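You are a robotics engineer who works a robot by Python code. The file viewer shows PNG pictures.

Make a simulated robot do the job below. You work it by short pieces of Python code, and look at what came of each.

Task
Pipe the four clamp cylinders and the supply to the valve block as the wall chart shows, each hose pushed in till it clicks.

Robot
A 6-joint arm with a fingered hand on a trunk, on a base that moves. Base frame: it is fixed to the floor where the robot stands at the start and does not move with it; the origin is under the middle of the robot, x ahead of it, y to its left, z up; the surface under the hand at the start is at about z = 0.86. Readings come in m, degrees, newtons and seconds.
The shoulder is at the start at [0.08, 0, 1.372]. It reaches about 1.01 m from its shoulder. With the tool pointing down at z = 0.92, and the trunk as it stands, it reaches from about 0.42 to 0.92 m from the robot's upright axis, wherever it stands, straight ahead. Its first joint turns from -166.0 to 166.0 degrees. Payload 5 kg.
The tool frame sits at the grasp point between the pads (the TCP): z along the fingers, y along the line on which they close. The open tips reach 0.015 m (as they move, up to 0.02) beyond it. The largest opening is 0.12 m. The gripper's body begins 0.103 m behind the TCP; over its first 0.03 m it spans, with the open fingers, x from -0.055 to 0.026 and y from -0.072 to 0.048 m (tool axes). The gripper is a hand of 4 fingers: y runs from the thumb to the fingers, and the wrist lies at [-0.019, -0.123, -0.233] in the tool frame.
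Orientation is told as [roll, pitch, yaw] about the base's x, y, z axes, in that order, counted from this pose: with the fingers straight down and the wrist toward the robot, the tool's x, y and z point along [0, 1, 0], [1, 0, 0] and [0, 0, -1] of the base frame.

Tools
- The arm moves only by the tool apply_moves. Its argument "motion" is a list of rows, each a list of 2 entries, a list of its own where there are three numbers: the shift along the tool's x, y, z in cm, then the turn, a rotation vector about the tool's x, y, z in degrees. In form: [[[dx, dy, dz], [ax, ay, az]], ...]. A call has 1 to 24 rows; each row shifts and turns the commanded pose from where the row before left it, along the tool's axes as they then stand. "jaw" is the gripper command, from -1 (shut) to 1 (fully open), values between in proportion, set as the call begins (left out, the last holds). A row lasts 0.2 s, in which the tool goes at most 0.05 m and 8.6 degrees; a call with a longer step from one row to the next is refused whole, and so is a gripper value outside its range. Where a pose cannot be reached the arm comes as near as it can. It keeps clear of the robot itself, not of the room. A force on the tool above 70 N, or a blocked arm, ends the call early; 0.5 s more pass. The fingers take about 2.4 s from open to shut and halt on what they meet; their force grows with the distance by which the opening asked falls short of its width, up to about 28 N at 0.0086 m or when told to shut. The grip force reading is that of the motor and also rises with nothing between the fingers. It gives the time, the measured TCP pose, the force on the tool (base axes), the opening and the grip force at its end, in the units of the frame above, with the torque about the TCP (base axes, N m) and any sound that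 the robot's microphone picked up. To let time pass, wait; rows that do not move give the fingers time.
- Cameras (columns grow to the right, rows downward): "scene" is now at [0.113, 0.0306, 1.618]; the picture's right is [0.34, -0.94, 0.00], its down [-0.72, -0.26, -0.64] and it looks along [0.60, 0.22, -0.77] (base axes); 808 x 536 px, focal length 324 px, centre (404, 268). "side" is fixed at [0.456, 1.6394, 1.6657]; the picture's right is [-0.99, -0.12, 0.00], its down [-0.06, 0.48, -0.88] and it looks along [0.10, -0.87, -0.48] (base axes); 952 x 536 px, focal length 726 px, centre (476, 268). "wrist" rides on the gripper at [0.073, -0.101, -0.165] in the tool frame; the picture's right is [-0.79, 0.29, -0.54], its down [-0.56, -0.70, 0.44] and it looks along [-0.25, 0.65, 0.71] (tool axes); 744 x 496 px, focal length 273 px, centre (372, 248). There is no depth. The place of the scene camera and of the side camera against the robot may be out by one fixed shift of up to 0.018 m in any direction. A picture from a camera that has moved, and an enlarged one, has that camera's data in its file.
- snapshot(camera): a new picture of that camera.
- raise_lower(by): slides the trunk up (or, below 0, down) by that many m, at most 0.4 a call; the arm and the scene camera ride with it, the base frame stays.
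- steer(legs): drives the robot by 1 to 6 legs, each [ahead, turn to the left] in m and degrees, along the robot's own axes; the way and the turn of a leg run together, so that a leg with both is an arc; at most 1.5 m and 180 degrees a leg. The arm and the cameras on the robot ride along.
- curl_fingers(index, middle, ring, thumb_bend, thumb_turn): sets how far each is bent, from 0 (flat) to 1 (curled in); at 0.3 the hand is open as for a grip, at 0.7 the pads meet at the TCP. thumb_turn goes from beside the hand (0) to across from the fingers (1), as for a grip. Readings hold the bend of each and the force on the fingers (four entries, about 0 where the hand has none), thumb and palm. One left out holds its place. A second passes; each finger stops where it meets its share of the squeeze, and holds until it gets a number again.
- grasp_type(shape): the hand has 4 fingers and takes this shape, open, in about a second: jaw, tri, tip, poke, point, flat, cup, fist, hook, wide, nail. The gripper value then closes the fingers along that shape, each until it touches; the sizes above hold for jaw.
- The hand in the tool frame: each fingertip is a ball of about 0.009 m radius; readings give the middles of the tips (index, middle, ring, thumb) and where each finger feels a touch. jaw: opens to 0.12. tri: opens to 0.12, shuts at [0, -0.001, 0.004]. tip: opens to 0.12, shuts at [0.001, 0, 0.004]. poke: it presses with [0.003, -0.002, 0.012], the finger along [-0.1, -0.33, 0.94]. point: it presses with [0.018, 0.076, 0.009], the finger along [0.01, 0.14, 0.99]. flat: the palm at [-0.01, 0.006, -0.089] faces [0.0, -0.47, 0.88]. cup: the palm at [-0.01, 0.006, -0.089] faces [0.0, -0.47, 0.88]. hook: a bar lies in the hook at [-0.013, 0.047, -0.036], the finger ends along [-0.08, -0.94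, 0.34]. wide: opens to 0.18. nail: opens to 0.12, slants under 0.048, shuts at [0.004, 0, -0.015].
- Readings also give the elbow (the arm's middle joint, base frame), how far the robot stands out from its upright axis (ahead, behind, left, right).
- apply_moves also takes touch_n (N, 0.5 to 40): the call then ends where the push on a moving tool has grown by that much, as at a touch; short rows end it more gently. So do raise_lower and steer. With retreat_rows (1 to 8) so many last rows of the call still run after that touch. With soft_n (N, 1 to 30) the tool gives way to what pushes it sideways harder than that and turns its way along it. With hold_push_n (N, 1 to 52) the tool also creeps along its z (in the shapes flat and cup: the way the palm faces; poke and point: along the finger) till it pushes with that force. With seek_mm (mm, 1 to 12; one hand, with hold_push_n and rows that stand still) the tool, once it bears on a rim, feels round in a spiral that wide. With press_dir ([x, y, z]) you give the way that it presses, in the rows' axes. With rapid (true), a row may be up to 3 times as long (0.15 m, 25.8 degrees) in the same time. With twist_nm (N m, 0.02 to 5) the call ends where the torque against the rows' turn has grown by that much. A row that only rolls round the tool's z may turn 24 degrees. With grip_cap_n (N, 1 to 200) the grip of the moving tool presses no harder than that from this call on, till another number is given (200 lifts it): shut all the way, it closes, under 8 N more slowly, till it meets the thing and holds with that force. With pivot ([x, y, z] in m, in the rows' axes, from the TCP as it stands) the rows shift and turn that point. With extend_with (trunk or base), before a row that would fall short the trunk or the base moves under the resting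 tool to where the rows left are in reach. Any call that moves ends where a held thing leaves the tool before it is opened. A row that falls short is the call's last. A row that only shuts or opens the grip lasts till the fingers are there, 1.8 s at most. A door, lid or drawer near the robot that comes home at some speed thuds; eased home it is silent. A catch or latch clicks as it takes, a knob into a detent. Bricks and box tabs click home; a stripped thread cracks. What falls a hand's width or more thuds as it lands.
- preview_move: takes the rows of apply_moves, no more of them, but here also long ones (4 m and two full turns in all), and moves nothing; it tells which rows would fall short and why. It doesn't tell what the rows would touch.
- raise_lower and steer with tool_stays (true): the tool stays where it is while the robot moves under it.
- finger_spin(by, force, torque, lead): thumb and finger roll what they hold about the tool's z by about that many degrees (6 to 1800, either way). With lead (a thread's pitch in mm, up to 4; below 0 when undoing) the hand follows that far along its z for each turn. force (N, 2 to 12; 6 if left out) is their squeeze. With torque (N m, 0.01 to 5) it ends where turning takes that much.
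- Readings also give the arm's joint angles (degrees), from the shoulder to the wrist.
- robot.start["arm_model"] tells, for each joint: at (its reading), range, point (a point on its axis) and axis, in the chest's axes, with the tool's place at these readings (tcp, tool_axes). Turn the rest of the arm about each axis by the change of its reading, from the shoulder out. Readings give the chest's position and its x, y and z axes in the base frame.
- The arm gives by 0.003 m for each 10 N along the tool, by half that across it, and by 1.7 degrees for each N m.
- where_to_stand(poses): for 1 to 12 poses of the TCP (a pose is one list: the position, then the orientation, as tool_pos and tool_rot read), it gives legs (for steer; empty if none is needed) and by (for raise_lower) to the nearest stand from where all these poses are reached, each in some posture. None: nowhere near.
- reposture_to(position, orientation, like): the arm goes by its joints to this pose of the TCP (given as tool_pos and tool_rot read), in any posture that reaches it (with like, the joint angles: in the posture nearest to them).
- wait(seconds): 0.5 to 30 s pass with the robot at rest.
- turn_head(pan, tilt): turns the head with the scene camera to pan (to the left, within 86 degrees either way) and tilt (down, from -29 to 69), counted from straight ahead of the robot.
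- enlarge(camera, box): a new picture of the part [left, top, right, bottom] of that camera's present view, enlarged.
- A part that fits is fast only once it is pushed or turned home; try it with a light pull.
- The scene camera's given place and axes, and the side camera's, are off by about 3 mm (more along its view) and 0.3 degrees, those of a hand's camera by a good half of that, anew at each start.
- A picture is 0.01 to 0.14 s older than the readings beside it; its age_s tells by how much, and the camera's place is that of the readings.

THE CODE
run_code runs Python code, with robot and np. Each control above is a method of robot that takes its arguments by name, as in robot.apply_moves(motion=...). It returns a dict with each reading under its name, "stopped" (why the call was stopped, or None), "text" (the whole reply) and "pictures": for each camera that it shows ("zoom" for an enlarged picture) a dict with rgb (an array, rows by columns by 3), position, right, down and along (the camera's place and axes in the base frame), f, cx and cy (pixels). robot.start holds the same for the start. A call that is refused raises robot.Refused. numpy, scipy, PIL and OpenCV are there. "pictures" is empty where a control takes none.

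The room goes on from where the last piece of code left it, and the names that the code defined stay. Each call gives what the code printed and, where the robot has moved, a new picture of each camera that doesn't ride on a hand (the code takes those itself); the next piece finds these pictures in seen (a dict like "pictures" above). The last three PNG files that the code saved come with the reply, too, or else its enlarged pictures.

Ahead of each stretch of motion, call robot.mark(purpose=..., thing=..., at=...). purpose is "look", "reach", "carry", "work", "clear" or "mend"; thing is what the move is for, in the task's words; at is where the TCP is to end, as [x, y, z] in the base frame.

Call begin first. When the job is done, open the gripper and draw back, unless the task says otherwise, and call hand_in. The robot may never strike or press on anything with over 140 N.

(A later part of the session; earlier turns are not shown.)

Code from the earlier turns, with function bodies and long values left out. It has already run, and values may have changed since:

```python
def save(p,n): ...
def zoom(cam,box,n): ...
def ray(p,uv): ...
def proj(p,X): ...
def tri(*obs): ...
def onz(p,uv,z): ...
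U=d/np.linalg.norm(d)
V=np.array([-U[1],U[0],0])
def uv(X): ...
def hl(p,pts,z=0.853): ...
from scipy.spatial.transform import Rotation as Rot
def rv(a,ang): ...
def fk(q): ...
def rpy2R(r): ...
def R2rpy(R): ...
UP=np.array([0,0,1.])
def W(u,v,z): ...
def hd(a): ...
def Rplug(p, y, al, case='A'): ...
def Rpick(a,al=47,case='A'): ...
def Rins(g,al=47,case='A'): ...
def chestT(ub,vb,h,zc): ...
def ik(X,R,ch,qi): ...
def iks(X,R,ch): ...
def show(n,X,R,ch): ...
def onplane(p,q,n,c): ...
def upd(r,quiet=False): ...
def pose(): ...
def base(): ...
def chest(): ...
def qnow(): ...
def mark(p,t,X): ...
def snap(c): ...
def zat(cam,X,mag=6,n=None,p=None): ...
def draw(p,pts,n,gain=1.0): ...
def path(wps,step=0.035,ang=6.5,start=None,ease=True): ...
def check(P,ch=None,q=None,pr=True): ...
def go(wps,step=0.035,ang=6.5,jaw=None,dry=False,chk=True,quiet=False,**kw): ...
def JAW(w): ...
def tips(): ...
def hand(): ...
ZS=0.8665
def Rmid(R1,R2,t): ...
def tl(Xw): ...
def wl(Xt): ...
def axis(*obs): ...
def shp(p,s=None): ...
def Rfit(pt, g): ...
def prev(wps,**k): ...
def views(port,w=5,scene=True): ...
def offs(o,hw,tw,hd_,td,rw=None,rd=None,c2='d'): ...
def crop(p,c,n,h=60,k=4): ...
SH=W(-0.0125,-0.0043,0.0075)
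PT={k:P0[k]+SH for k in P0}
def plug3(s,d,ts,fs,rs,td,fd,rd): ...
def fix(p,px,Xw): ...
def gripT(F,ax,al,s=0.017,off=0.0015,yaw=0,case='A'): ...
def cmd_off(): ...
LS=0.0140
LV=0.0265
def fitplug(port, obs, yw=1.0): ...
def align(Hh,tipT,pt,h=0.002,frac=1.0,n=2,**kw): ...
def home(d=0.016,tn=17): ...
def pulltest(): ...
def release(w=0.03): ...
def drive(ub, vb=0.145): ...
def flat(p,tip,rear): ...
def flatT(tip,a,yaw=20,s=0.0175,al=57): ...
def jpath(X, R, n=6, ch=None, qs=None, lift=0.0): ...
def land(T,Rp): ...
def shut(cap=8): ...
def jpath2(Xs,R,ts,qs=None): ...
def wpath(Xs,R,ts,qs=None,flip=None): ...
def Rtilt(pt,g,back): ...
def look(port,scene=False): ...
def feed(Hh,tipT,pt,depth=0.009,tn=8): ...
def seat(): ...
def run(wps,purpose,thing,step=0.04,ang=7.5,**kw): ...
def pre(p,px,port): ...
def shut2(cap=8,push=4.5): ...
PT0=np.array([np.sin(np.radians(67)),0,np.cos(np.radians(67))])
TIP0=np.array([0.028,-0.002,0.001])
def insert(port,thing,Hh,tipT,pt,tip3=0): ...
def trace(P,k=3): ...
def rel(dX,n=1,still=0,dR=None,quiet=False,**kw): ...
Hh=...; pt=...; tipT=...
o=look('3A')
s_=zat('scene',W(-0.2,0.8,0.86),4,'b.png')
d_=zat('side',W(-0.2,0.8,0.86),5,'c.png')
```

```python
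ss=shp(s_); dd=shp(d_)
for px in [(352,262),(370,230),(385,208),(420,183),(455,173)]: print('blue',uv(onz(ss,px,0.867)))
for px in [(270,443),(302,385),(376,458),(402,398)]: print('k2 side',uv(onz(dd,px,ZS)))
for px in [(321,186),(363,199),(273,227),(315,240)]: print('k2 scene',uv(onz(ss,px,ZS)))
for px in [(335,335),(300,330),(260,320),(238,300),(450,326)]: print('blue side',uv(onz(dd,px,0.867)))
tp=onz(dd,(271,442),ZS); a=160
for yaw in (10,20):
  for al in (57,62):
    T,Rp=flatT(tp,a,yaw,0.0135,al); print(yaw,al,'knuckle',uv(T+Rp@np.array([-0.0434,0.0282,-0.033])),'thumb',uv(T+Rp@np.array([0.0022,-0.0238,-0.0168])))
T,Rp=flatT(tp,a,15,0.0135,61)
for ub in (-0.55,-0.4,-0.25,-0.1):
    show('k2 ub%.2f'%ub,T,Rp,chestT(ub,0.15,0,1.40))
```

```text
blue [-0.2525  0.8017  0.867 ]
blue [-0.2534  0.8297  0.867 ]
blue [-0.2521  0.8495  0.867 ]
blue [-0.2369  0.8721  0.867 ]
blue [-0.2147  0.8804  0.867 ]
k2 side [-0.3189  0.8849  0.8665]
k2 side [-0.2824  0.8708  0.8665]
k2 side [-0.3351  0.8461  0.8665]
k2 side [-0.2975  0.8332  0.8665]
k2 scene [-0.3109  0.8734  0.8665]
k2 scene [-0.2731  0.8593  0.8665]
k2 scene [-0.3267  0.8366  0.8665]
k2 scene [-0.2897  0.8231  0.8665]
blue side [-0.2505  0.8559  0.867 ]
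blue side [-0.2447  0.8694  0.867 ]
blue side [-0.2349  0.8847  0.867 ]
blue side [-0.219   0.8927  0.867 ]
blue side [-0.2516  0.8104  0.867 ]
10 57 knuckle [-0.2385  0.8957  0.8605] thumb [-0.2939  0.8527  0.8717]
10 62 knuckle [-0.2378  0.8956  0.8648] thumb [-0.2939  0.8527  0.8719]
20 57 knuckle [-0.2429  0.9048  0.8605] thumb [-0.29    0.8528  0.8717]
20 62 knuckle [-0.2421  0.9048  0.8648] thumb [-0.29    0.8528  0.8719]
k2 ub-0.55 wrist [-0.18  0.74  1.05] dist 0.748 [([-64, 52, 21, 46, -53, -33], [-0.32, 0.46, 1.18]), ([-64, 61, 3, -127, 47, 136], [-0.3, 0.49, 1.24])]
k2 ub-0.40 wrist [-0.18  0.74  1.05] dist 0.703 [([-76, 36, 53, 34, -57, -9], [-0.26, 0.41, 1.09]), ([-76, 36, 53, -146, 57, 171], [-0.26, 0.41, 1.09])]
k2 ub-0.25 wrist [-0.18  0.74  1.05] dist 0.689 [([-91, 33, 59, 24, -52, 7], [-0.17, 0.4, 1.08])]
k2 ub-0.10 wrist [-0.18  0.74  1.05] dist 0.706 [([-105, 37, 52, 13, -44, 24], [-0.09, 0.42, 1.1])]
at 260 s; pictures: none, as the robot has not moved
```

```python
tp=W(-0.3175,0.8815,ZS); a=160
T,Rp=flatT(tp,a,22,0.0135)
X,R=pose(); g=hd(-18)
mark('clear','blue hose in 3A',X-g*0.07+UP*0.07)
release(0.026)
X,R=pose(); UB=-0.33
Hv=T+U*(base()[0]-UB); Hv[2]=1.07
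wps=[(X-g*0.022+UP*0.016,R),(X-g*0.06+UP*0.055,R)]+wpath([X-g*0.09+UP*0.11+V*0.01,Hv],Rp,[0.35])
P=go(wps,dry=True); trace(P)
run(wps,'clear','blue hose in 3A',step=0.035,ang=7)
z=zat('scene',W(0.55,0.78,0.95)-SH,4,'a.png')
```

```text
opened 0.0239 [-2.0, 2.3, 1.9] 260.3
to [-79.  41.  79.  33. -84.   7.]
rows 17 maxerr 0.0000 maxstep [3. 3. 6. 8. 3. 1.] qmin [-108.   30.   70.  -56.  -88.    7.] qmax [-79.  41.  97.  33. -82.  18.] end [-79.  41.  79.  33. -84.   7.] elbow min z 1.07 end elbow [0.6  0.45 1.12]
[0.587 0.802 0.932] wrist [0.409 0.713 1.104] cam [0.397 0.752 0.995] plug [-0.37  0.23 -0.9 ]
[0.534 0.82  0.982] wrist [0.355 0.73  1.154] cam [0.344 0.77  1.045] plug [-0.37  0.23 -0.9 ]
[0.509 0.831 1.02 ] wrist [0.39  0.703 1.219] cam [0.347 0.753 1.122] plug [-0.61  0.28 -0.74]
[0.502 0.841 1.043] wrist [0.457 0.678 1.246] cam [0.383 0.733 1.173] plug [-0.82  0.28 -0.49]
[0.504 0.852 1.059] wrist [0.543 0.701 1.272] cam [0.445 0.741 1.223] plug [-0.96  0.14 -0.23]
[0.507 0.867 1.069] wrist [0.628 0.739 1.266] cam [0.515 0.762 1.247] plug [-1.    0.01  0.06]
[0.509 0.873 1.07 ] wrist [0.657 0.756 1.255] cam [0.541 0.773 1.248] plug [-0.98 -0.03  0.17]
rows 17 maxerr 0.0000 maxstep [3. 3. 6. 8. 3. 1.] qmin [-108.   30.   70.  -56.  -88.    7.] qmax [-79.  41.  97.  33. -82.  18.] end [-79.  41.  79.  33. -84.   7.] elbow min z 1.07 end elbow [0.6  0.45 1.12]
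t 264.5 uv [0.5093 0.8728 1.0694] F [0.1, -0.1, -0.4] T [0.06, 0.01, -0.01] open 0.0264 grip 0.1 ff [0.1, 0.1, 0.0, 0.0, 0.0, 0.0] q [-79.5, 41.3, 0.0, 78.4, 33.4, -84.2, 7.2] base [0.476 0.154 1.231 1.399] STOP: None []
at 264 s; pictures: scene, side, a.png
```

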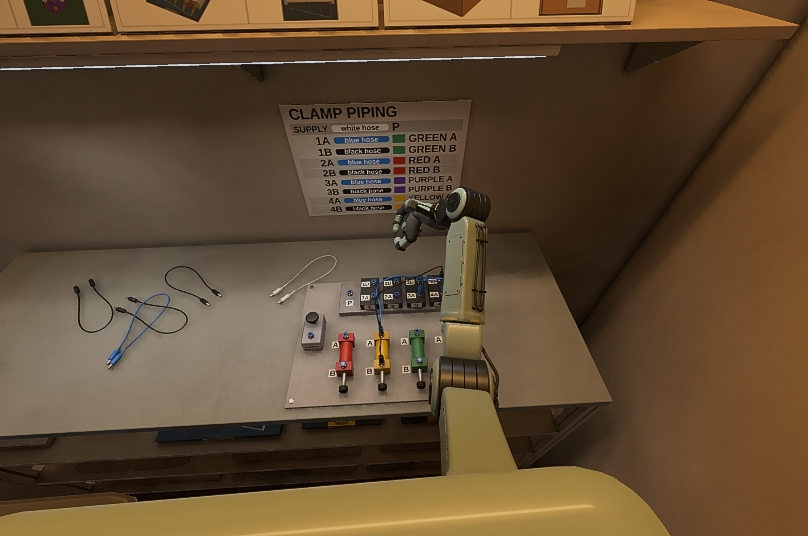

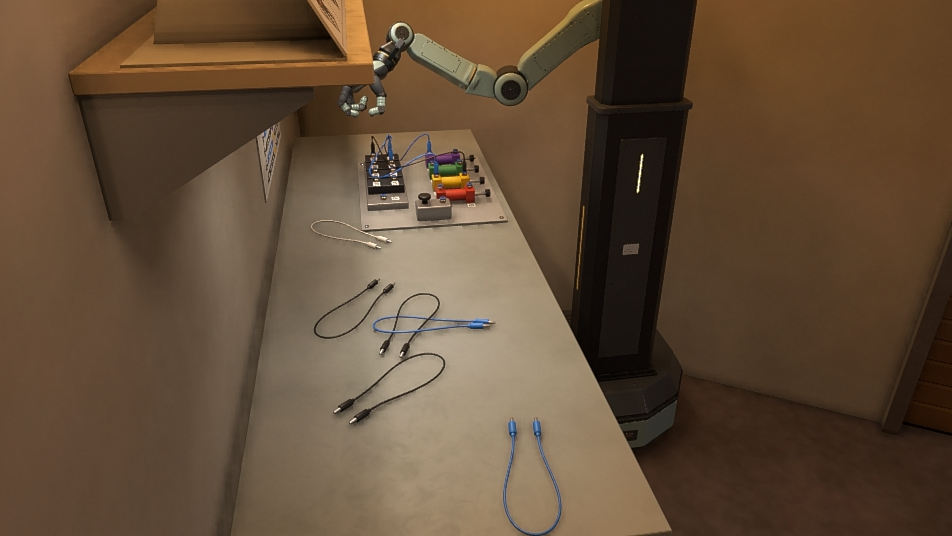

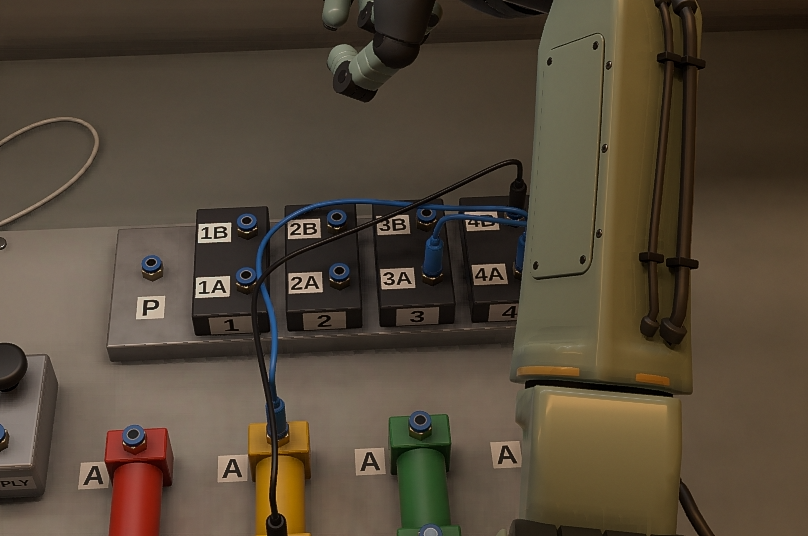

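```python
mark('reach','black hose',T+UP*0.03)
drive(UB)
run([(T+UP*0.03,Rp)],'reach','black hose',step=0.04,jaw=JAW(0.028))
w_=zat('wrist',tp-hd(a)*0.015,4,'a.png')
print(proj(w_,tp),proj(w_,tp-hd(a)*(LS+LV)))
```

```text
t 269.0 uv [-0.2918  0.8628  1.0688] F [0.6, -0.6, -0.3] T [-0.05, -0.02, -0.01] open 0.0264 grip 0.0 ff [0.0, 0.0, 0.0, 0.0, 0.0, 0.1] q [-79.6, 41.3, 0.0, 78.5, 33.2, -84.2, 7.2] base [-0.332  0.143  0.231  1.399] STOP: None []
rows 7 maxerr 0.0000 maxstep [0. 1. 6. 1. 5. 4.] qmin [-80.  37.  53.  33. -84. -11.] qmax [-80.  41.  79.  39. -61.   7.] end [-80.  38.  53.  39. -61. -11.] elbow min z 1.10 end elbow [-0.21  0.42  1.1 ]
t 270.8 uv [-0.2955  0.8761  0.8843] F [0.6, 0.8, -0.1] T [0.02, 0.01, -0.02] open 0.0282 grip 0.1 ff [0.0, 0.0, 0.1, 0.1, 0.1, 0.0] q [-80.1, 38.4, 0.0, 52.0, 39.4, -60.2, -11.1] base [-0.334  0.139  0.231  1.4  ] STOP: None []
[315.2225 208.3769] [471.7867 325.5767]
at 271 s; pictures: scene, side, a.png
```

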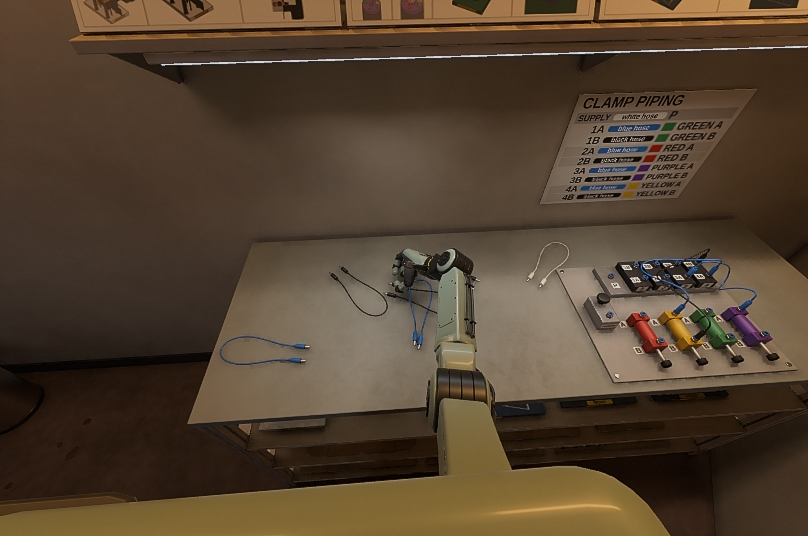

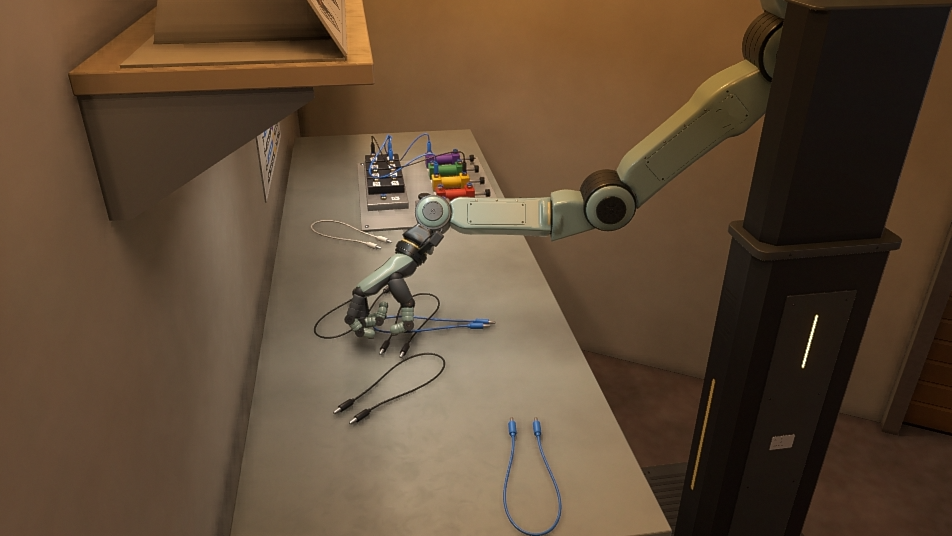

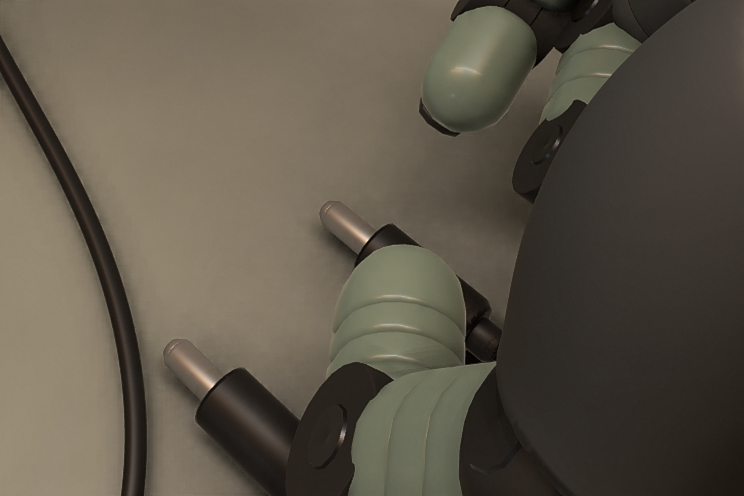

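```python
tp,a=flat(w_,(325,206),(473,327))
T,Rp=flatT(tp,a,20,0.0135)
mark('reach','black hose',T)
land(T,Rp)
if abs(pose()[0][2]-T[2])<0.003: shut2()
w_=zat('wrist',tp-hd(a)*0.015,4,'a.png')
```

```text
tip [-0.3158  0.8827  0.8665] len 0.0397 dir 157.4
t 273.6 uv [-0.2945  0.8722  0.857 ] F [0.8, 0.0, 1.3] T [-0.03, 0.09, -0.02] open 0.0282 grip 0.0 ff [0.1, 0.0, 0.0, 0.0, 1.4, 0.0] q [-80.7, 36.0, 0.0, 52.2, 37.5, -55.6, -8.1] base [-0.334  0.139  0.231  1.4  ] STOP: None []
tips [0.0047, 0.0228, -0.015] [0.0024, -0.0242, -0.0174] touch [None, None, None, [0.0042, -0.0406, -0.0103]] bend [0.71, 0.93, 0.95, 0.48, 1.0]
[array([-0.2894,  0.8948,  0.8721]), array([-0.288 ,  0.8477,  0.8729])]
tips [0.0048, 0.0117, -0.015] [0.0027, -0.0156, -0.0172] touch [[0.0068, 0.0046, -0.0092], None, [-0.0447, 0.0268, -0.0335], [0.0021, -0.0174, -0.0139]] bend [0.74, 0.96, 0.97, 0.48, 1.0]
t 277.5 uv [-0.2954  0.8728  0.8558] F [-0.5, -0.1, 3.3] T [-0.08, 0.01, 0.0] open 0.0066 grip 8.2 ff [5.6, 0.0, 0.4, 0.0, 6.9, 0.0] q [-80.8, 36.2, 0.0, 51.4, 37.7, -55.0, -8.5] base [-0.334  0.139  0.231  1.399] STOP: None []
tips [0.0051, 0.0095, -0.0147] [0.0032, -0.0155, -0.0175] touch [[0.0053, 0.0042, -0.0091], None, [-0.0431, 0.024, -0.0339], [0.0027, -0.0096, -0.0155]] bend [0.75, 0.98, 0.99, 0.48, 1.0]
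[array([-0.2914,  0.8821,  0.8709]), array([-0.2893,  0.857 ,  0.8722])]
at 278 s; pictures: scene, side, a.png
```

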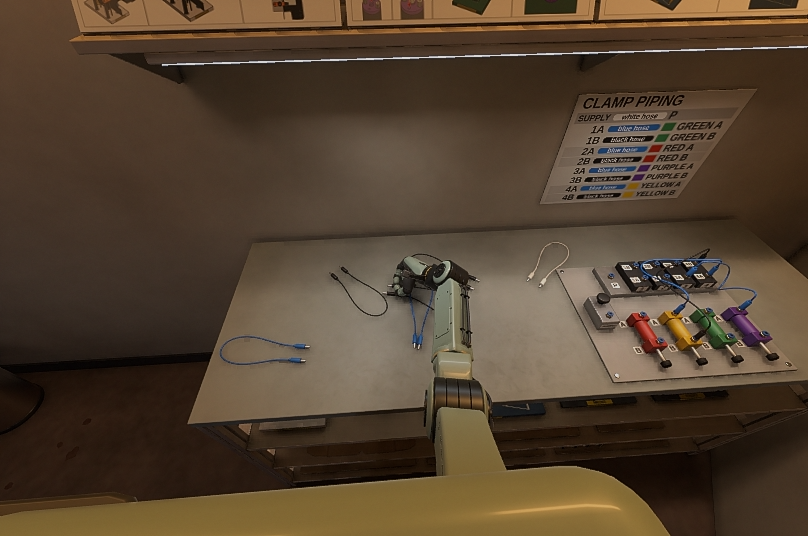

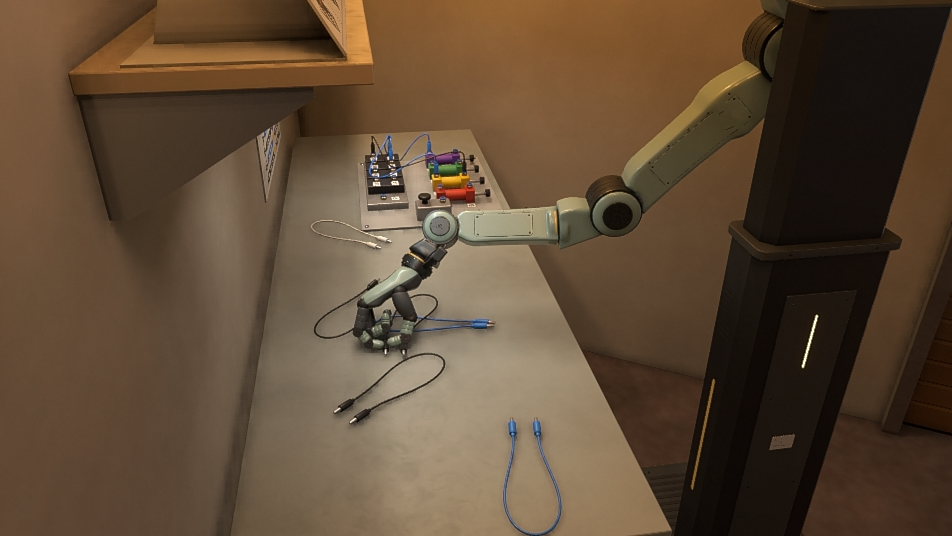

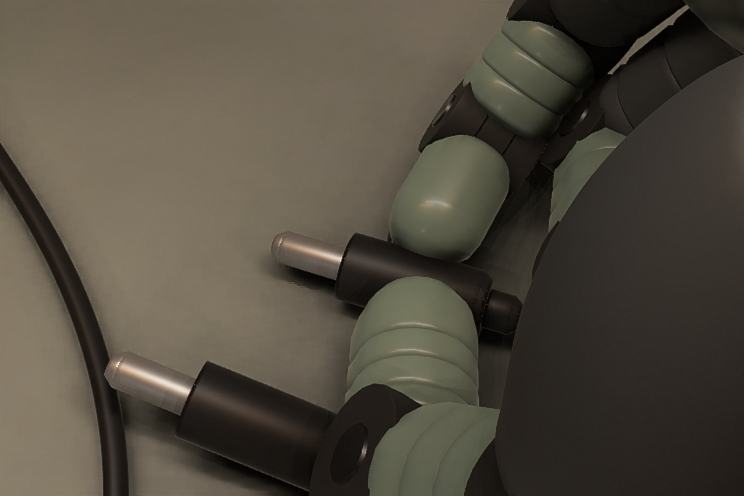

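```python
X,R=pose()
mark('carry','black hose to PURPLE B',W(-0.60,0.85,1.0))
rel(UP*0.012,2,grip_cap_n=200,quiet=True)
wps=[(W(-0.35,0.875,0.885),R),(W(-0.48,0.87,0.925),R),(W(-0.60,0.85,1.0),R)]
run(wps,'carry','black hose to PURPLE B',step=0.025); hand()
d_=zat('side',W(-0.35,0.83,0.9),3,'a.png')
```

```text
rows 16 maxerr 0.0000 maxstep [2. 1. 2. 2. 1. 3.] qmin [-110.   34.   54.   11.  -64.   -7.] qmax [-81.  38.  72.  37. -57.  33.] end [-110.   38.   72.   11.  -64.   33.] elbow min z 1.09 end elbow [-0.35  0.41  1.1 ]
t 282.2 uv [-0.6     0.8522  1.0001] F [0.1, 0.1, 0.5] T [0.0, -0.01, -0.05] open 0.0021 grip 28.2 ff [24.5, 0.0, 0.0, 0.1, 24.3, 0.0] q [-109.6, 38.8, 0.0, 71.1, 11.2, -63.3, 32.8] base [-0.334  0.139  0.231  1.399] STOP: None []
tips [0.0053, 0.0099, -0.0147] [0.0027, -0.014, -0.0168] touch [[0.0041, 0.0036, -0.0087], None, None, [0.0036, -0.007, -0.0098]] bend [0.75, 1.0, 1.0, 0.48, 1.0]
at 283 s; pictures: scene, side, a.png
```

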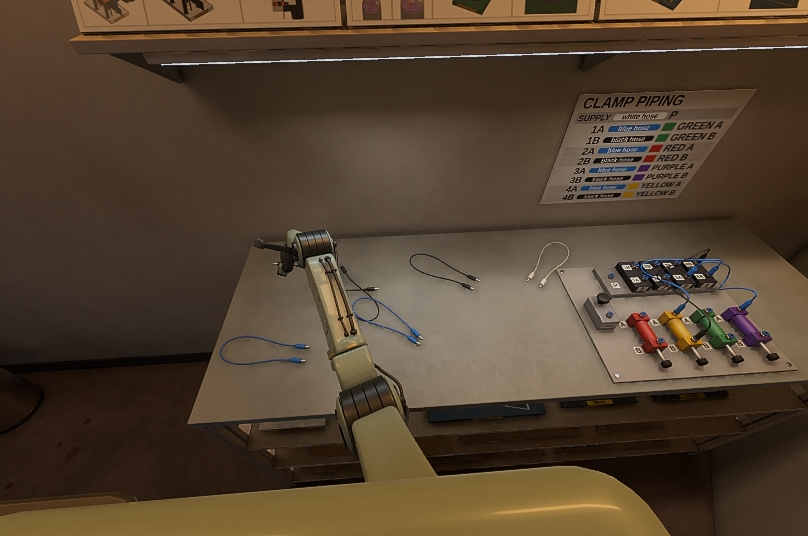

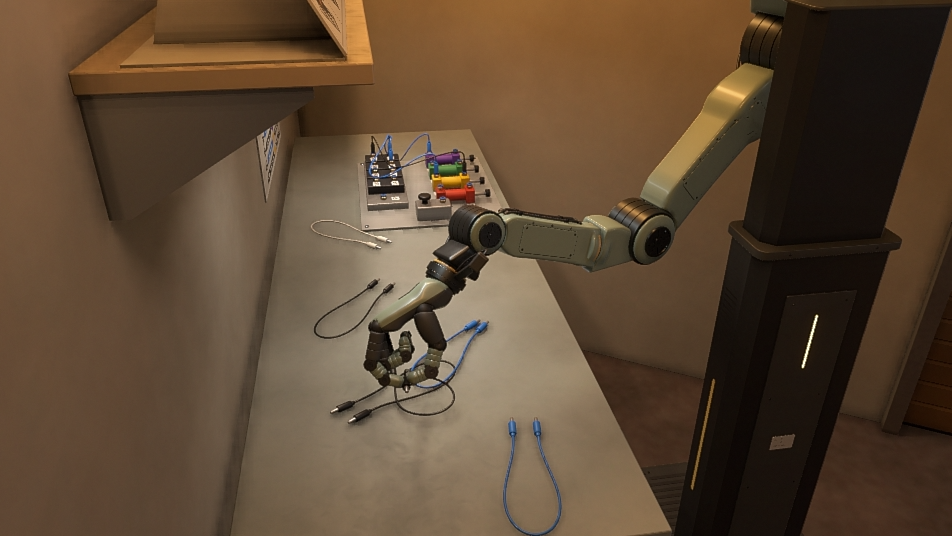

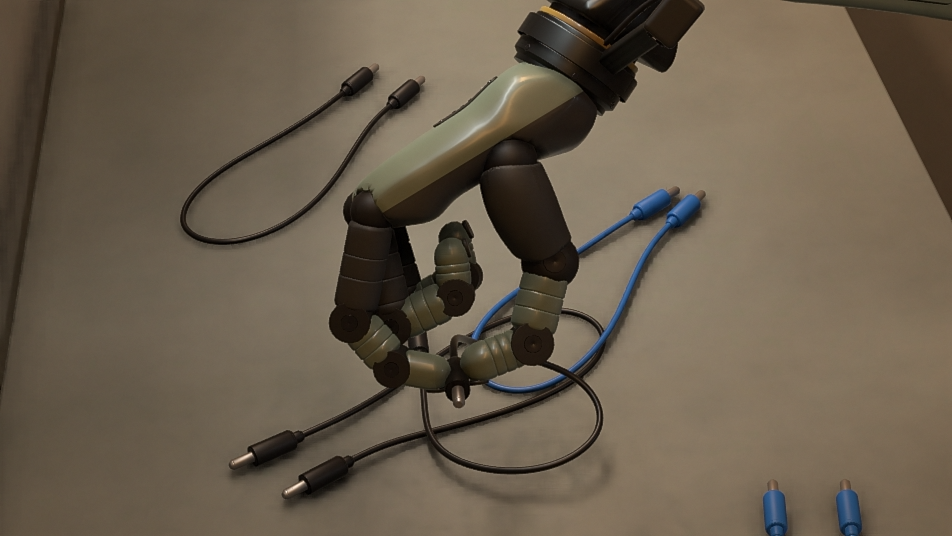

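```python
s_=zat('scene',W(-0.36,0.8,0.87),5,'a.png')
w0=snap('wrist'); save(w0,'b.png')
```

```text
at 283 s; pictures: a.png, b.png
```

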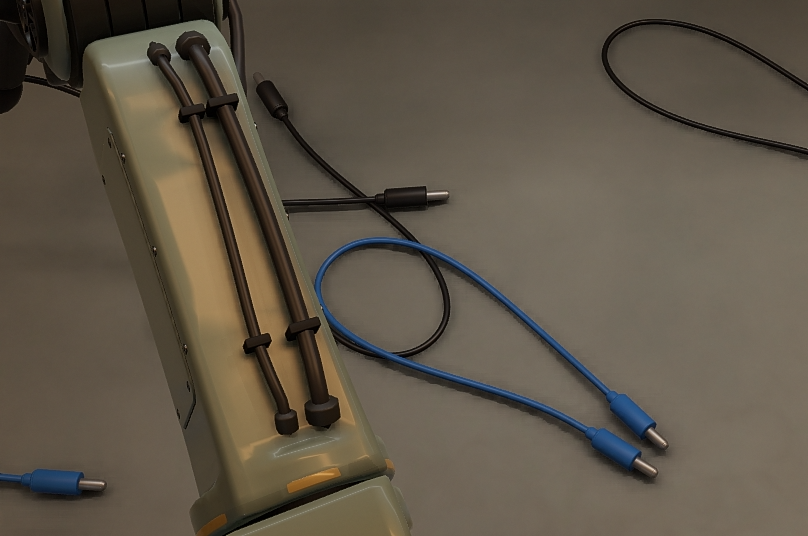

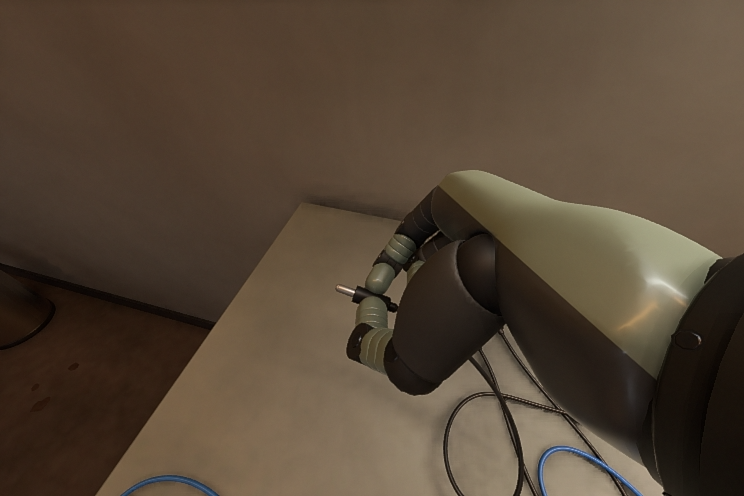

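```python
Ri=Rfit(PT0,80); Xi=PT['PB']+UP*0.025-Ri@TIP0
for ub in (0.40,0.476,0.55):
    for zc in (1.30,1.40):
        show('PB ub%.2f z%.2f'%(ub,zc),Xi,Ri,chestT(ub,0.145,0,zc))
        show('   lay',W(0.77,0.86,1.22),Ri,chestT(ub,0.145,0,zc))
Xi2=PT['PB']+UP*0.0-Rfit([0.985,0,0.17],80)@TIP0
for ub in (0.40,0.476,0.55): show('a80',Xi2,Rfit([0.985,0,0.17],80),chestT(ub,0.145,0,1.40))
Hh,tipT,pt=fitplug(None,[(zat('wrist',pose()[0],4,'a.png'),0,None,{})]) if False else (None,None,None)
w_=zat('wrist',pose()[0]+pose()[1]@np.array([0.01,0,-0.005]),5,'a.png')
```

```text
PB ub0.40 z1.30 wrist [0.74 0.39 1.08] dist 0.417 [([-44, 4, 125, 67, -91, -125], [0.53, 0.19, 0.9]), ([-44, 4, 125, -113, 91, 55], [0.53, 0.19, 0.9])]
   lay wrist [0.86 0.63 1.33] dist 0.618 [([-53, 56, 81, 61, -89, -114], [0.7, 0.43, 1.1]), ([-53, 56, 81, -119, 89, 66], [0.7, 0.43, 1.1])]
PB ub0.40 z1.40 wrist [0.74 0.39 1.08] dist 0.478 [([-44, -2, 113, 68, -84, -141], [0.5, 0.16, 0.99]), ([-44, -2, 113, -112, 84, 39], [0.5, 0.16, 0.99])]
   lay wrist [0.86 0.63 1.33] dist 0.621 [([-53, 47, 81, 61, -84, -123], [0.68, 0.4, 1.15]), ([-53, 47, 81, -119, 84, 57], [0.68, 0.4, 1.15])]
PB ub0.48 z1.30 wrist [0.74 0.39 1.08] dist 0.376 [([-54, -3, 133, 60, -84, -121], [0.57, 0.16, 0.89]), ([-54, -3, 133, -120, 84, 60], [0.57, 0.16, 0.89])]
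   lay wrist [0.86 0.63 1.33] dist 0.575 [([-59, 52, 92, 56, -89, -107], [0.73, 0.44, 1.08]), ([-59, 52, 92, -124, 89, 73], [0.73, 0.44, 1.08])]
PB ub0.48 z1.40 wrist [0.74 0.39 1.08] dist 0.442 [([-54, -9, 120, 63, -75, -137], [0.54, 0.12, 0.99]), ([-54, -9, 120, -117, 75, 43], [0.54, 0.12, 0.99])]
   lay wrist [0.86 0.63 1.33] dist 0.579 [([-59, 42, 91, 57, -83, -115], [0.71, 0.4, 1.12]), ([-59, 42, 91, -123, 83, 65], [0.71, 0.4, 1.12])]
PB ub0.55 z1.30 wrist [0.74 0.39 1.08] dist 0.347 [([-67, -8, 138, 51, -76, -115], [0.62, 0.13, 0.89]), ([-67, -8, 138, -129, 76, 65], [0.62, 0.13, 0.89])]
   lay wrist [0.86 0.63 1.33] dist 0.540 [([-65, 48, 100, 50, -89, -100], [0.77, 0.44, 1.06]), ([-65, 48, 100, -130, 89, 80], [0.77, 0.44, 1.06])]
PB ub0.55 z1.40 wrist [0.74 0.39 1.08] dist 0.418 [([-67, -15, 125, 57, -64, -131], [0.6, 0.08, 1.0]), ([-67, -15, 125, -123, 64, 49], [0.6, 0.08, 1.0])]
   lay wrist [0.86 0.63 1.33] dist 0.544 [([-65, 38, 99, 51, -82, -109], [0.75, 0.4, 1.1]), ([-65, 38, 99, -129, 82, 71], [0.75, 0.4, 1.1])]
a80 wrist [0.73 0.36 1.  ] dist 0.517 [([-41, -7, 105, 80, -78, -163], [0.47, 0.14, 0.99]), ([-41, -7, 105, -100, 78, 17], [0.47, 0.14, 0.99])]
a80 wrist [0.73 0.36 1.  ] dist 0.485 [([-51, -14, 112, 78, -68, -162], [0.52, 0.1, 1.0]), ([-51, -14, 112, -102, 68, 18], [0.52, 0.1, 1.0])]
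a80 wrist [0.73 0.36 1.  ] dist 0.463 [([-65, -20, 116, 75, -54, -160], [0.59, 0.05, 1.0]), ([-65, -20, 116, -105, 54, 20], [0.59, 0.05, 1.0])]
at 283 s; pictures: a.png
```

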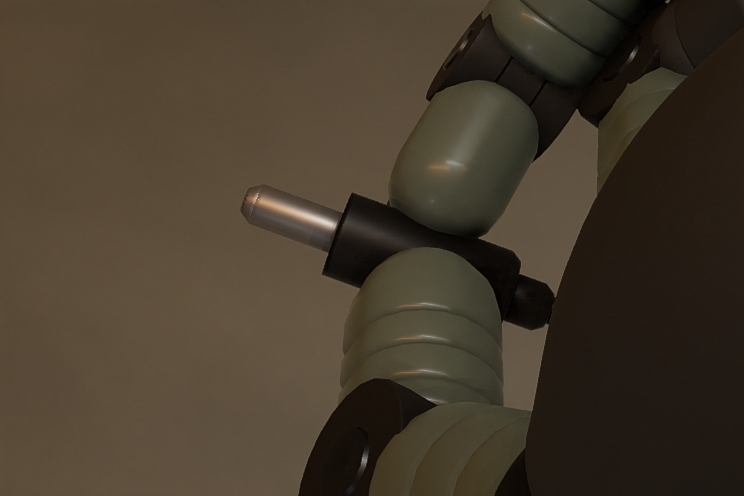

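```python
mark('carry','black hose to PURPLE B',Xi)
upd(robot.raise_lower(by=0.16))
UB=0.45; du=base()[0]-UB
Xs=[W(-0.54,0.84,1.24),W(-0.42,0.82,1.335),W(-0.26,0.79,1.41),W(-0.12,0.78,1.43),W(0.76+du,0.78,1.43)]
wps=wpath(Xs,Ri,[0.1,0.35,0.65,0.88])
P=go(wps,step=0.04,ang=7.5,dry=True); trace(P,4)
run(wps,'carry','black hose to PURPLE B',step=0.035,ang=7); hand()
```

```text
t 285.6 uv [-0.6014  0.8515  1.159 ] F [0.8, 1.0, -0.1] T [0.03, -0.01, 0.03] open 0.0021 grip 28.6 ff [24.5, 0.0, 0.0, 0.0, 24.4, 0.1] q [-109.6, 38.7, 0.0, 71.0, 11.2, -63.1, 32.7] base [-0.334  0.139  0.231  1.558] STOP: None []
to [ -52.   41.  105.   61.  -93. -106.]
rows 21 maxerr 0.0000 maxstep [4. 2. 7. 4. 2. 9.] qmin [-110.   31.   71.   11.  -93. -106.] qmax [-52.  41. 119.  61. -63.  33.] end [ -52.   41.  105.   61.  -93. -106.] elbow min z 1.23 end elbow [-0.07  0.38  1.28]
[-0.601  0.852  1.159] wrist [-0.464  0.723  1.344] cam [-0.577  0.749  1.337] plug [-0.98  0.04  0.17]
[-0.529  0.838  1.251] wrist [-0.384  0.676  1.401] cam [-0.5    0.69   1.392] plug [-0.99 -0.13  0.09]
[-0.423  0.82   1.333] wrist [-0.281  0.636  1.46 ] cam [-0.392  0.636  1.421] plug [-0.92 -0.29 -0.27]
[-0.314  0.799  1.392] wrist [-0.193  0.594  1.506] cam [-0.282  0.599  1.43 ] plug [-0.71 -0.25 -0.66]
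[-0.182  0.783  1.425] wrist [-0.081  0.562  1.53 ] cam [-0.133  0.582  1.427] plug [-0.35 -0.11 -0.93]
[-0.038  0.78   1.43 ] wrist [0.048 0.555 1.538] cam [0.029 0.584 1.427] plug [-0.02 -0.01 -1.  ]
[-0.024  0.78   1.43 ] wrist [0.061 0.555 1.539] cam [0.044 0.585 1.427] plug [ 0.  0. -1.]
rows 23 maxerr 0.0000 maxstep [4. 2. 6. 4. 2. 8.] qmin [-110.   31.   71.   11.  -93. -106.] qmax [-52.  41. 119.  61. -63.  33.] end [ -52.   41.  105.   61.  -93. -106.] elbow min z 1.23 end elbow [-0.07  0.38  1.28]
t 290.7 uv [-0.0247  0.7806  1.4317] F [0.3, 0.3, 0.1] T [-0.01, 0.0, 0.01] open 0.0013 grip 27.8 ff [24.9, 0.0, 0.1, 0.0, 24.8, 0.1] q [-52.7, 41.3, 0.0, 105.3, 60.3, -92.8, -106.0] base [-0.334  0.139  0.231  1.558] STOP: None []
tips [0.0048, 0.0092, -0.0125] [0.0034, -0.0131, -0.0169] touch [[0.0044, 0.004, -0.0089], None, None, [0.0038, -0.0072, -0.0088]] bend [0.75, 1.0, 1.0, 0.48, 1.0]
at 291 s; pictures: scene, side
```

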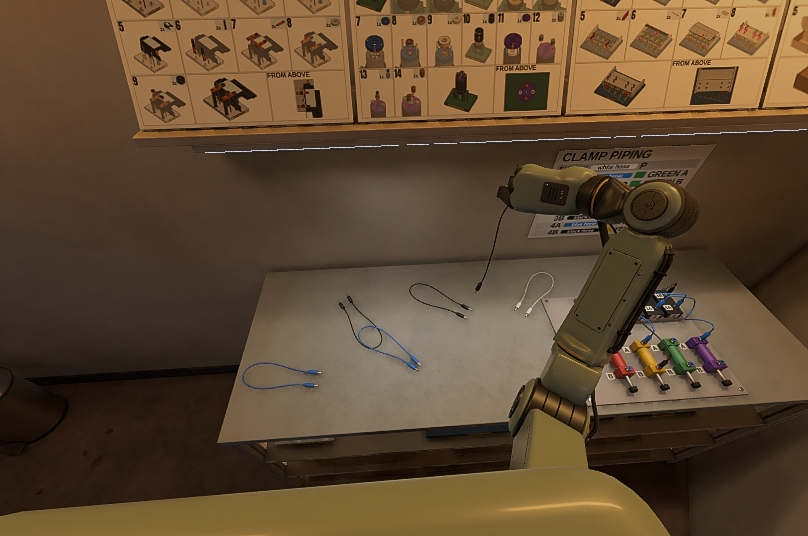

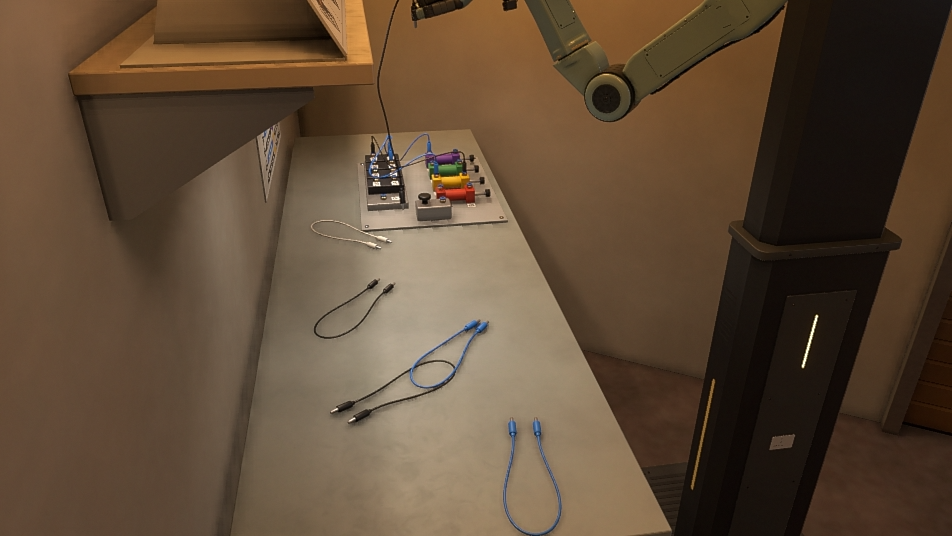

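```python
s_=snap('scene'); d_=snap('side')
E,e=tri((shp(s_),(477,290)),(shp(d_),(404,204))); print(uv(E),e,uv(E-pose()[0]))
s_=zat('scene',E-SH,6,'a.png'); d_=zat('side',E-SH,6,'b.png')
w_=zat('wrist',pose()[0]+pose()[1]@np.array([0.01,0,-0.005]),5,'c.png')
```

```text
[-0.0537  0.8097  1.0566] [0.5, 0.5] [-0.029   0.0292 -0.3751]
at 294 s; pictures: a.png, b.png, c.png
```

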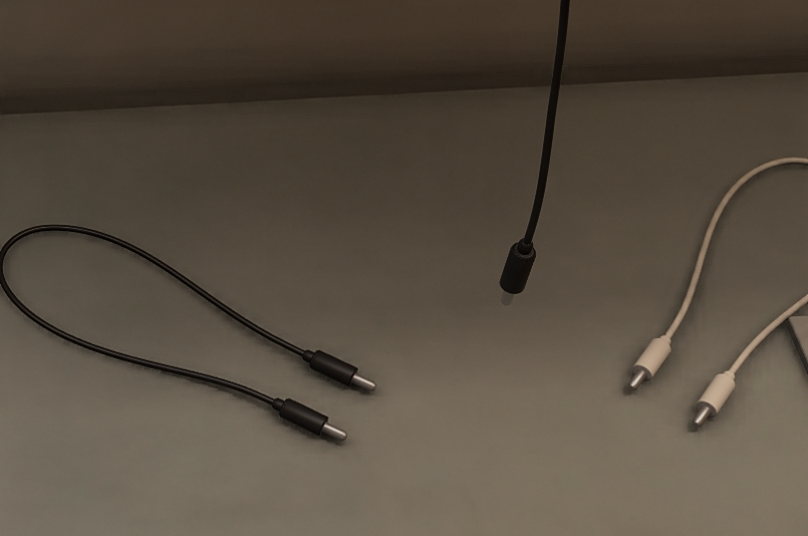

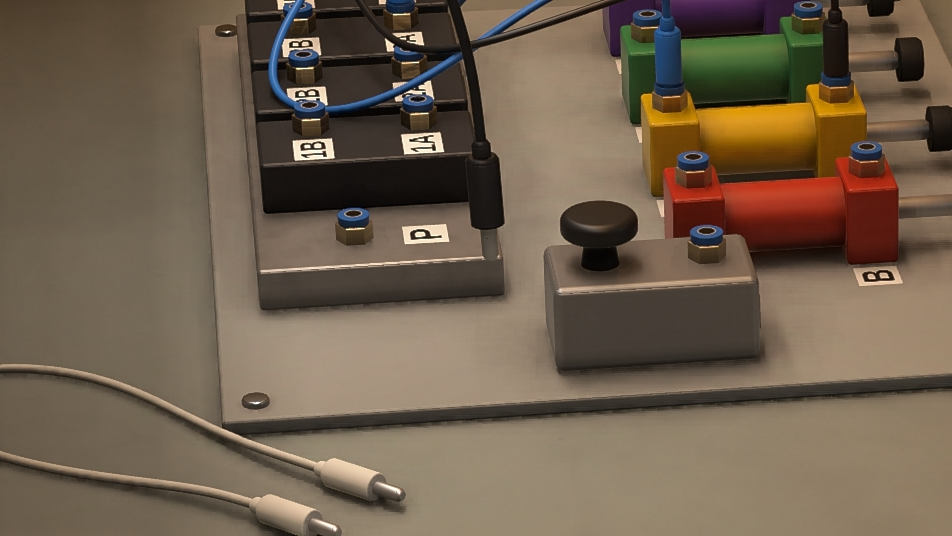

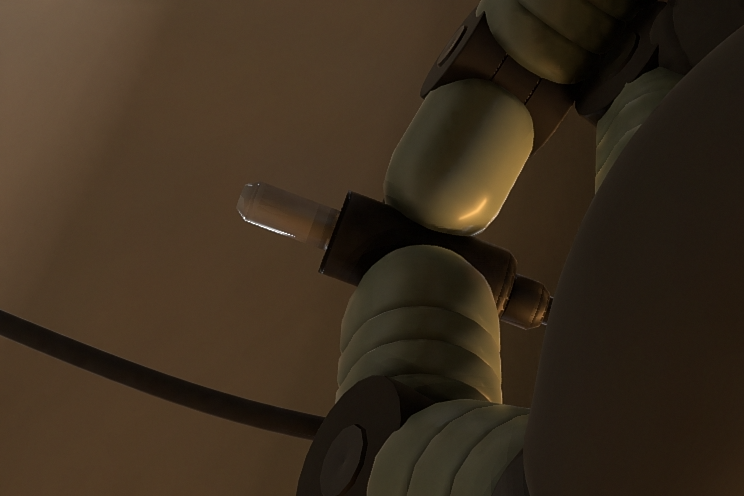

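```python
mark('carry','black hose to PURPLE B',W(0.76,0.78,1.43))
drive(UB); hand()
s_=snap('scene'); d_=snap('side')
E=pose()[0]+W(-0.03,0.03,-0.375)
s_=zat('scene',E-SH,4,'a.png'); d_=zat('side',E-SH,5,'b.png')
```

```text
t 298.9 uv [0.7555 0.7814 1.4309] F [-1.2, 0.2, -0.8] T [0.02, 0.02, -0.01] open 0.0013 grip 28.2 ff [25.0, 0.0, 0.0, 0.0, 24.9, 0.0] q [-52.7, 41.4, 0.0, 105.1, 60.5, -93.0, -106.2] base [0.441 0.145 0.031 1.559] STOP: None []
tips [0.0048, 0.0092, -0.0125] [0.0034, -0.0131, -0.0169] touch [[0.0038, 0.0031, -0.0094], None, None, [0.0041, -0.0068, -0.0095]] bend [0.75, 1.0, 1.0, 0.48, 1.0]
at 299 s; pictures: scene, side, a.png, b.png
```

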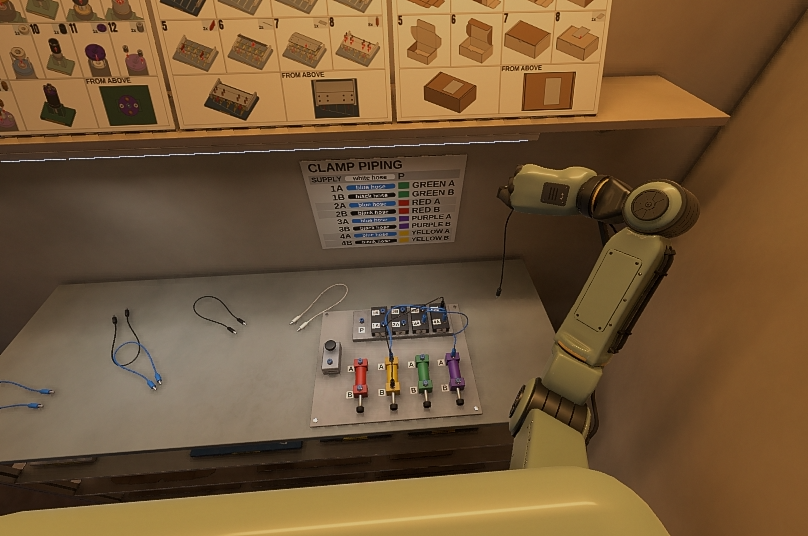

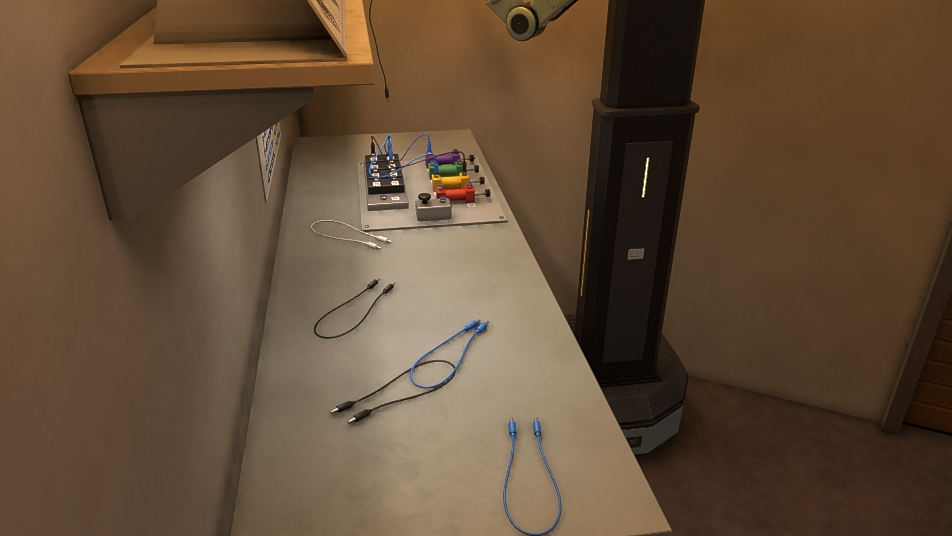

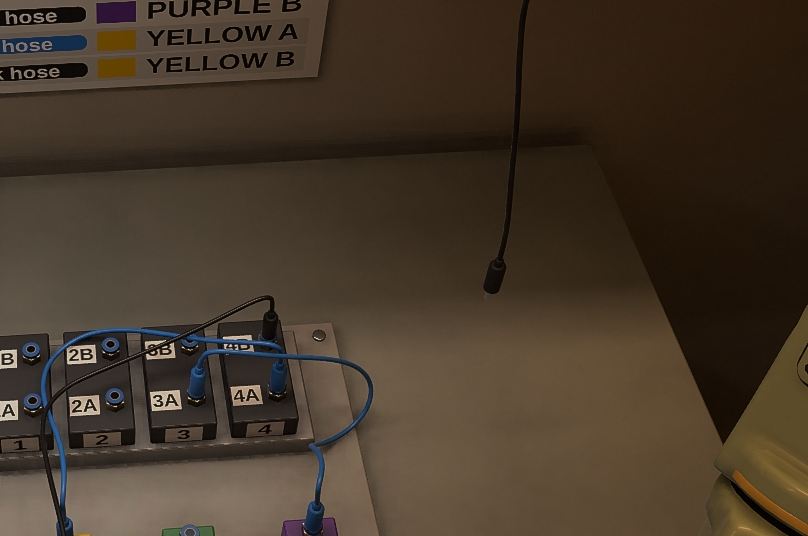

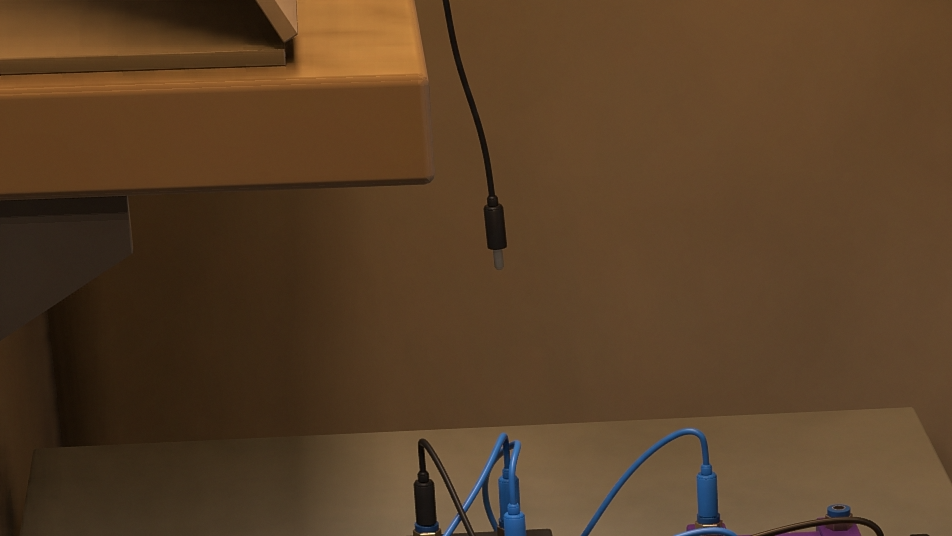

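```python
E,e=tri((shp(s_),(486,298)),(shp(d_),(499,268))); print(uv(E),e,uv(E-pose()[0]))
s_=zat('scene',E-SH,4); d_=zat('side',E-SH,5,'b.png')
save(s_,'a.png')
```

```text
[0.7865 0.7948 1.0371] [0.8, 0.8] [ 0.031   0.0134 -0.3938]
at 299 s; pictures: b.png, a.png
```

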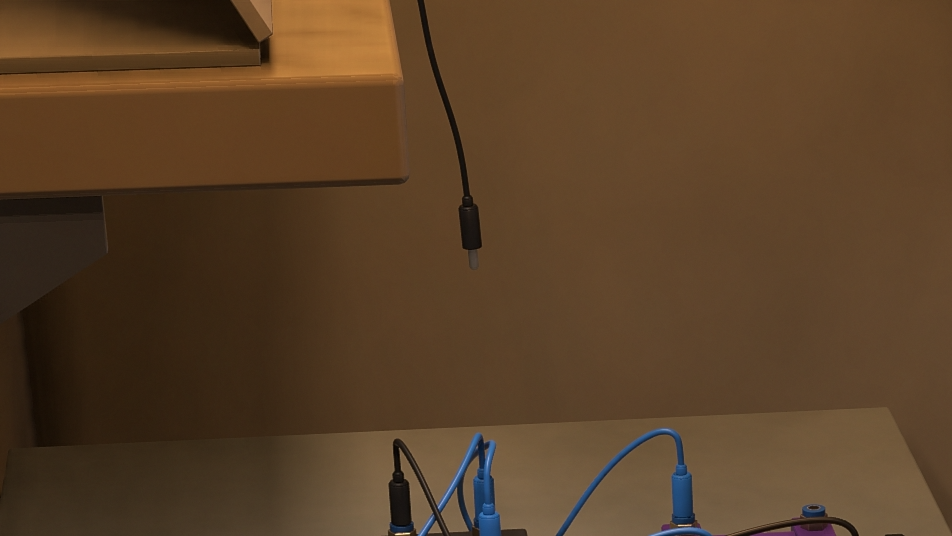

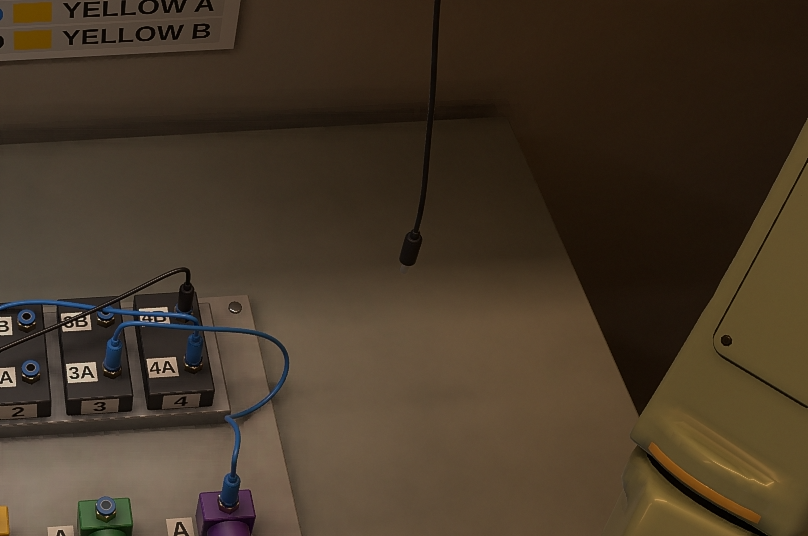

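```python
Ri=Rfit(PT0,80); Xi=PT['PB']+UP*0.022-Ri@TIP0
mark('carry','black hose to PURPLE B',Xi)
upd(robot.raise_lower(by=-0.155))
wps=[(W(0.80,0.845,1.272),Ri),(W(0.815,0.862,1.255),Ri),(W(0.795,0.835,1.232),Ri),(W(0.75,0.76,1.19),Ri),(W(0.705,0.68,1.115),Ri),(W(0.668,0.625,1.035),Ri),(Xi+UP*0.02,Ri),(Xi,Ri)]
run(wps,'carry','black hose to PURPLE B',step=0.022); hand()
o=look('PB')
```

```text
t 301.4 uv [0.7559 0.7814 1.2766] F [-0.9, 0.3, -0.2] T [0.02, 0.01, -0.01] open 0.0013 grip 28.1 ff [24.9, 0.1, 0.0, 0.1, 24.9, 0.0] q [-52.7, 41.2, 0.0, 105.1, 60.5, -92.9, -106.4] base [0.441 0.145 0.031 1.407] STOP: None []
rows 27 maxerr 0.0000 maxstep [1. 3. 5. 0. 2. 3.] qmin [ -53.   -7.   81.   60.  -93. -140.] qmax [ -48.   49.  123.   66.  -78. -107.] end [ -50.   -7.  116.   66.  -78. -140.] elbow min z 1.00 end elbow [0.52 0.14 1.  ]
t 308.1 uv [0.6519 0.6131 0.9668] F [-0.3, 0.1, 0.0] T [-0.05, 0.02, -0.01] open 0.0015 grip 28.5 ff [25.1, 0.0, 0.0, 0.0, 25.5, 0.1] q [-49.5, -6.9, 0.0, 116.7, 65.4, -78.4, -140.0] base [0.441 0.145 0.031 1.407] STOP: None []
tips [0.0048, 0.0092, -0.0125] [0.0034, -0.0131, -0.0169] touch [[0.0037, 0.0046, -0.0094], None, None, [0.0028, -0.0078, -0.0098]] bend [0.75, 1.0, 1.0, 0.48, 1.0]
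at 308 s; pictures: scene, side, a.png, b.png
```

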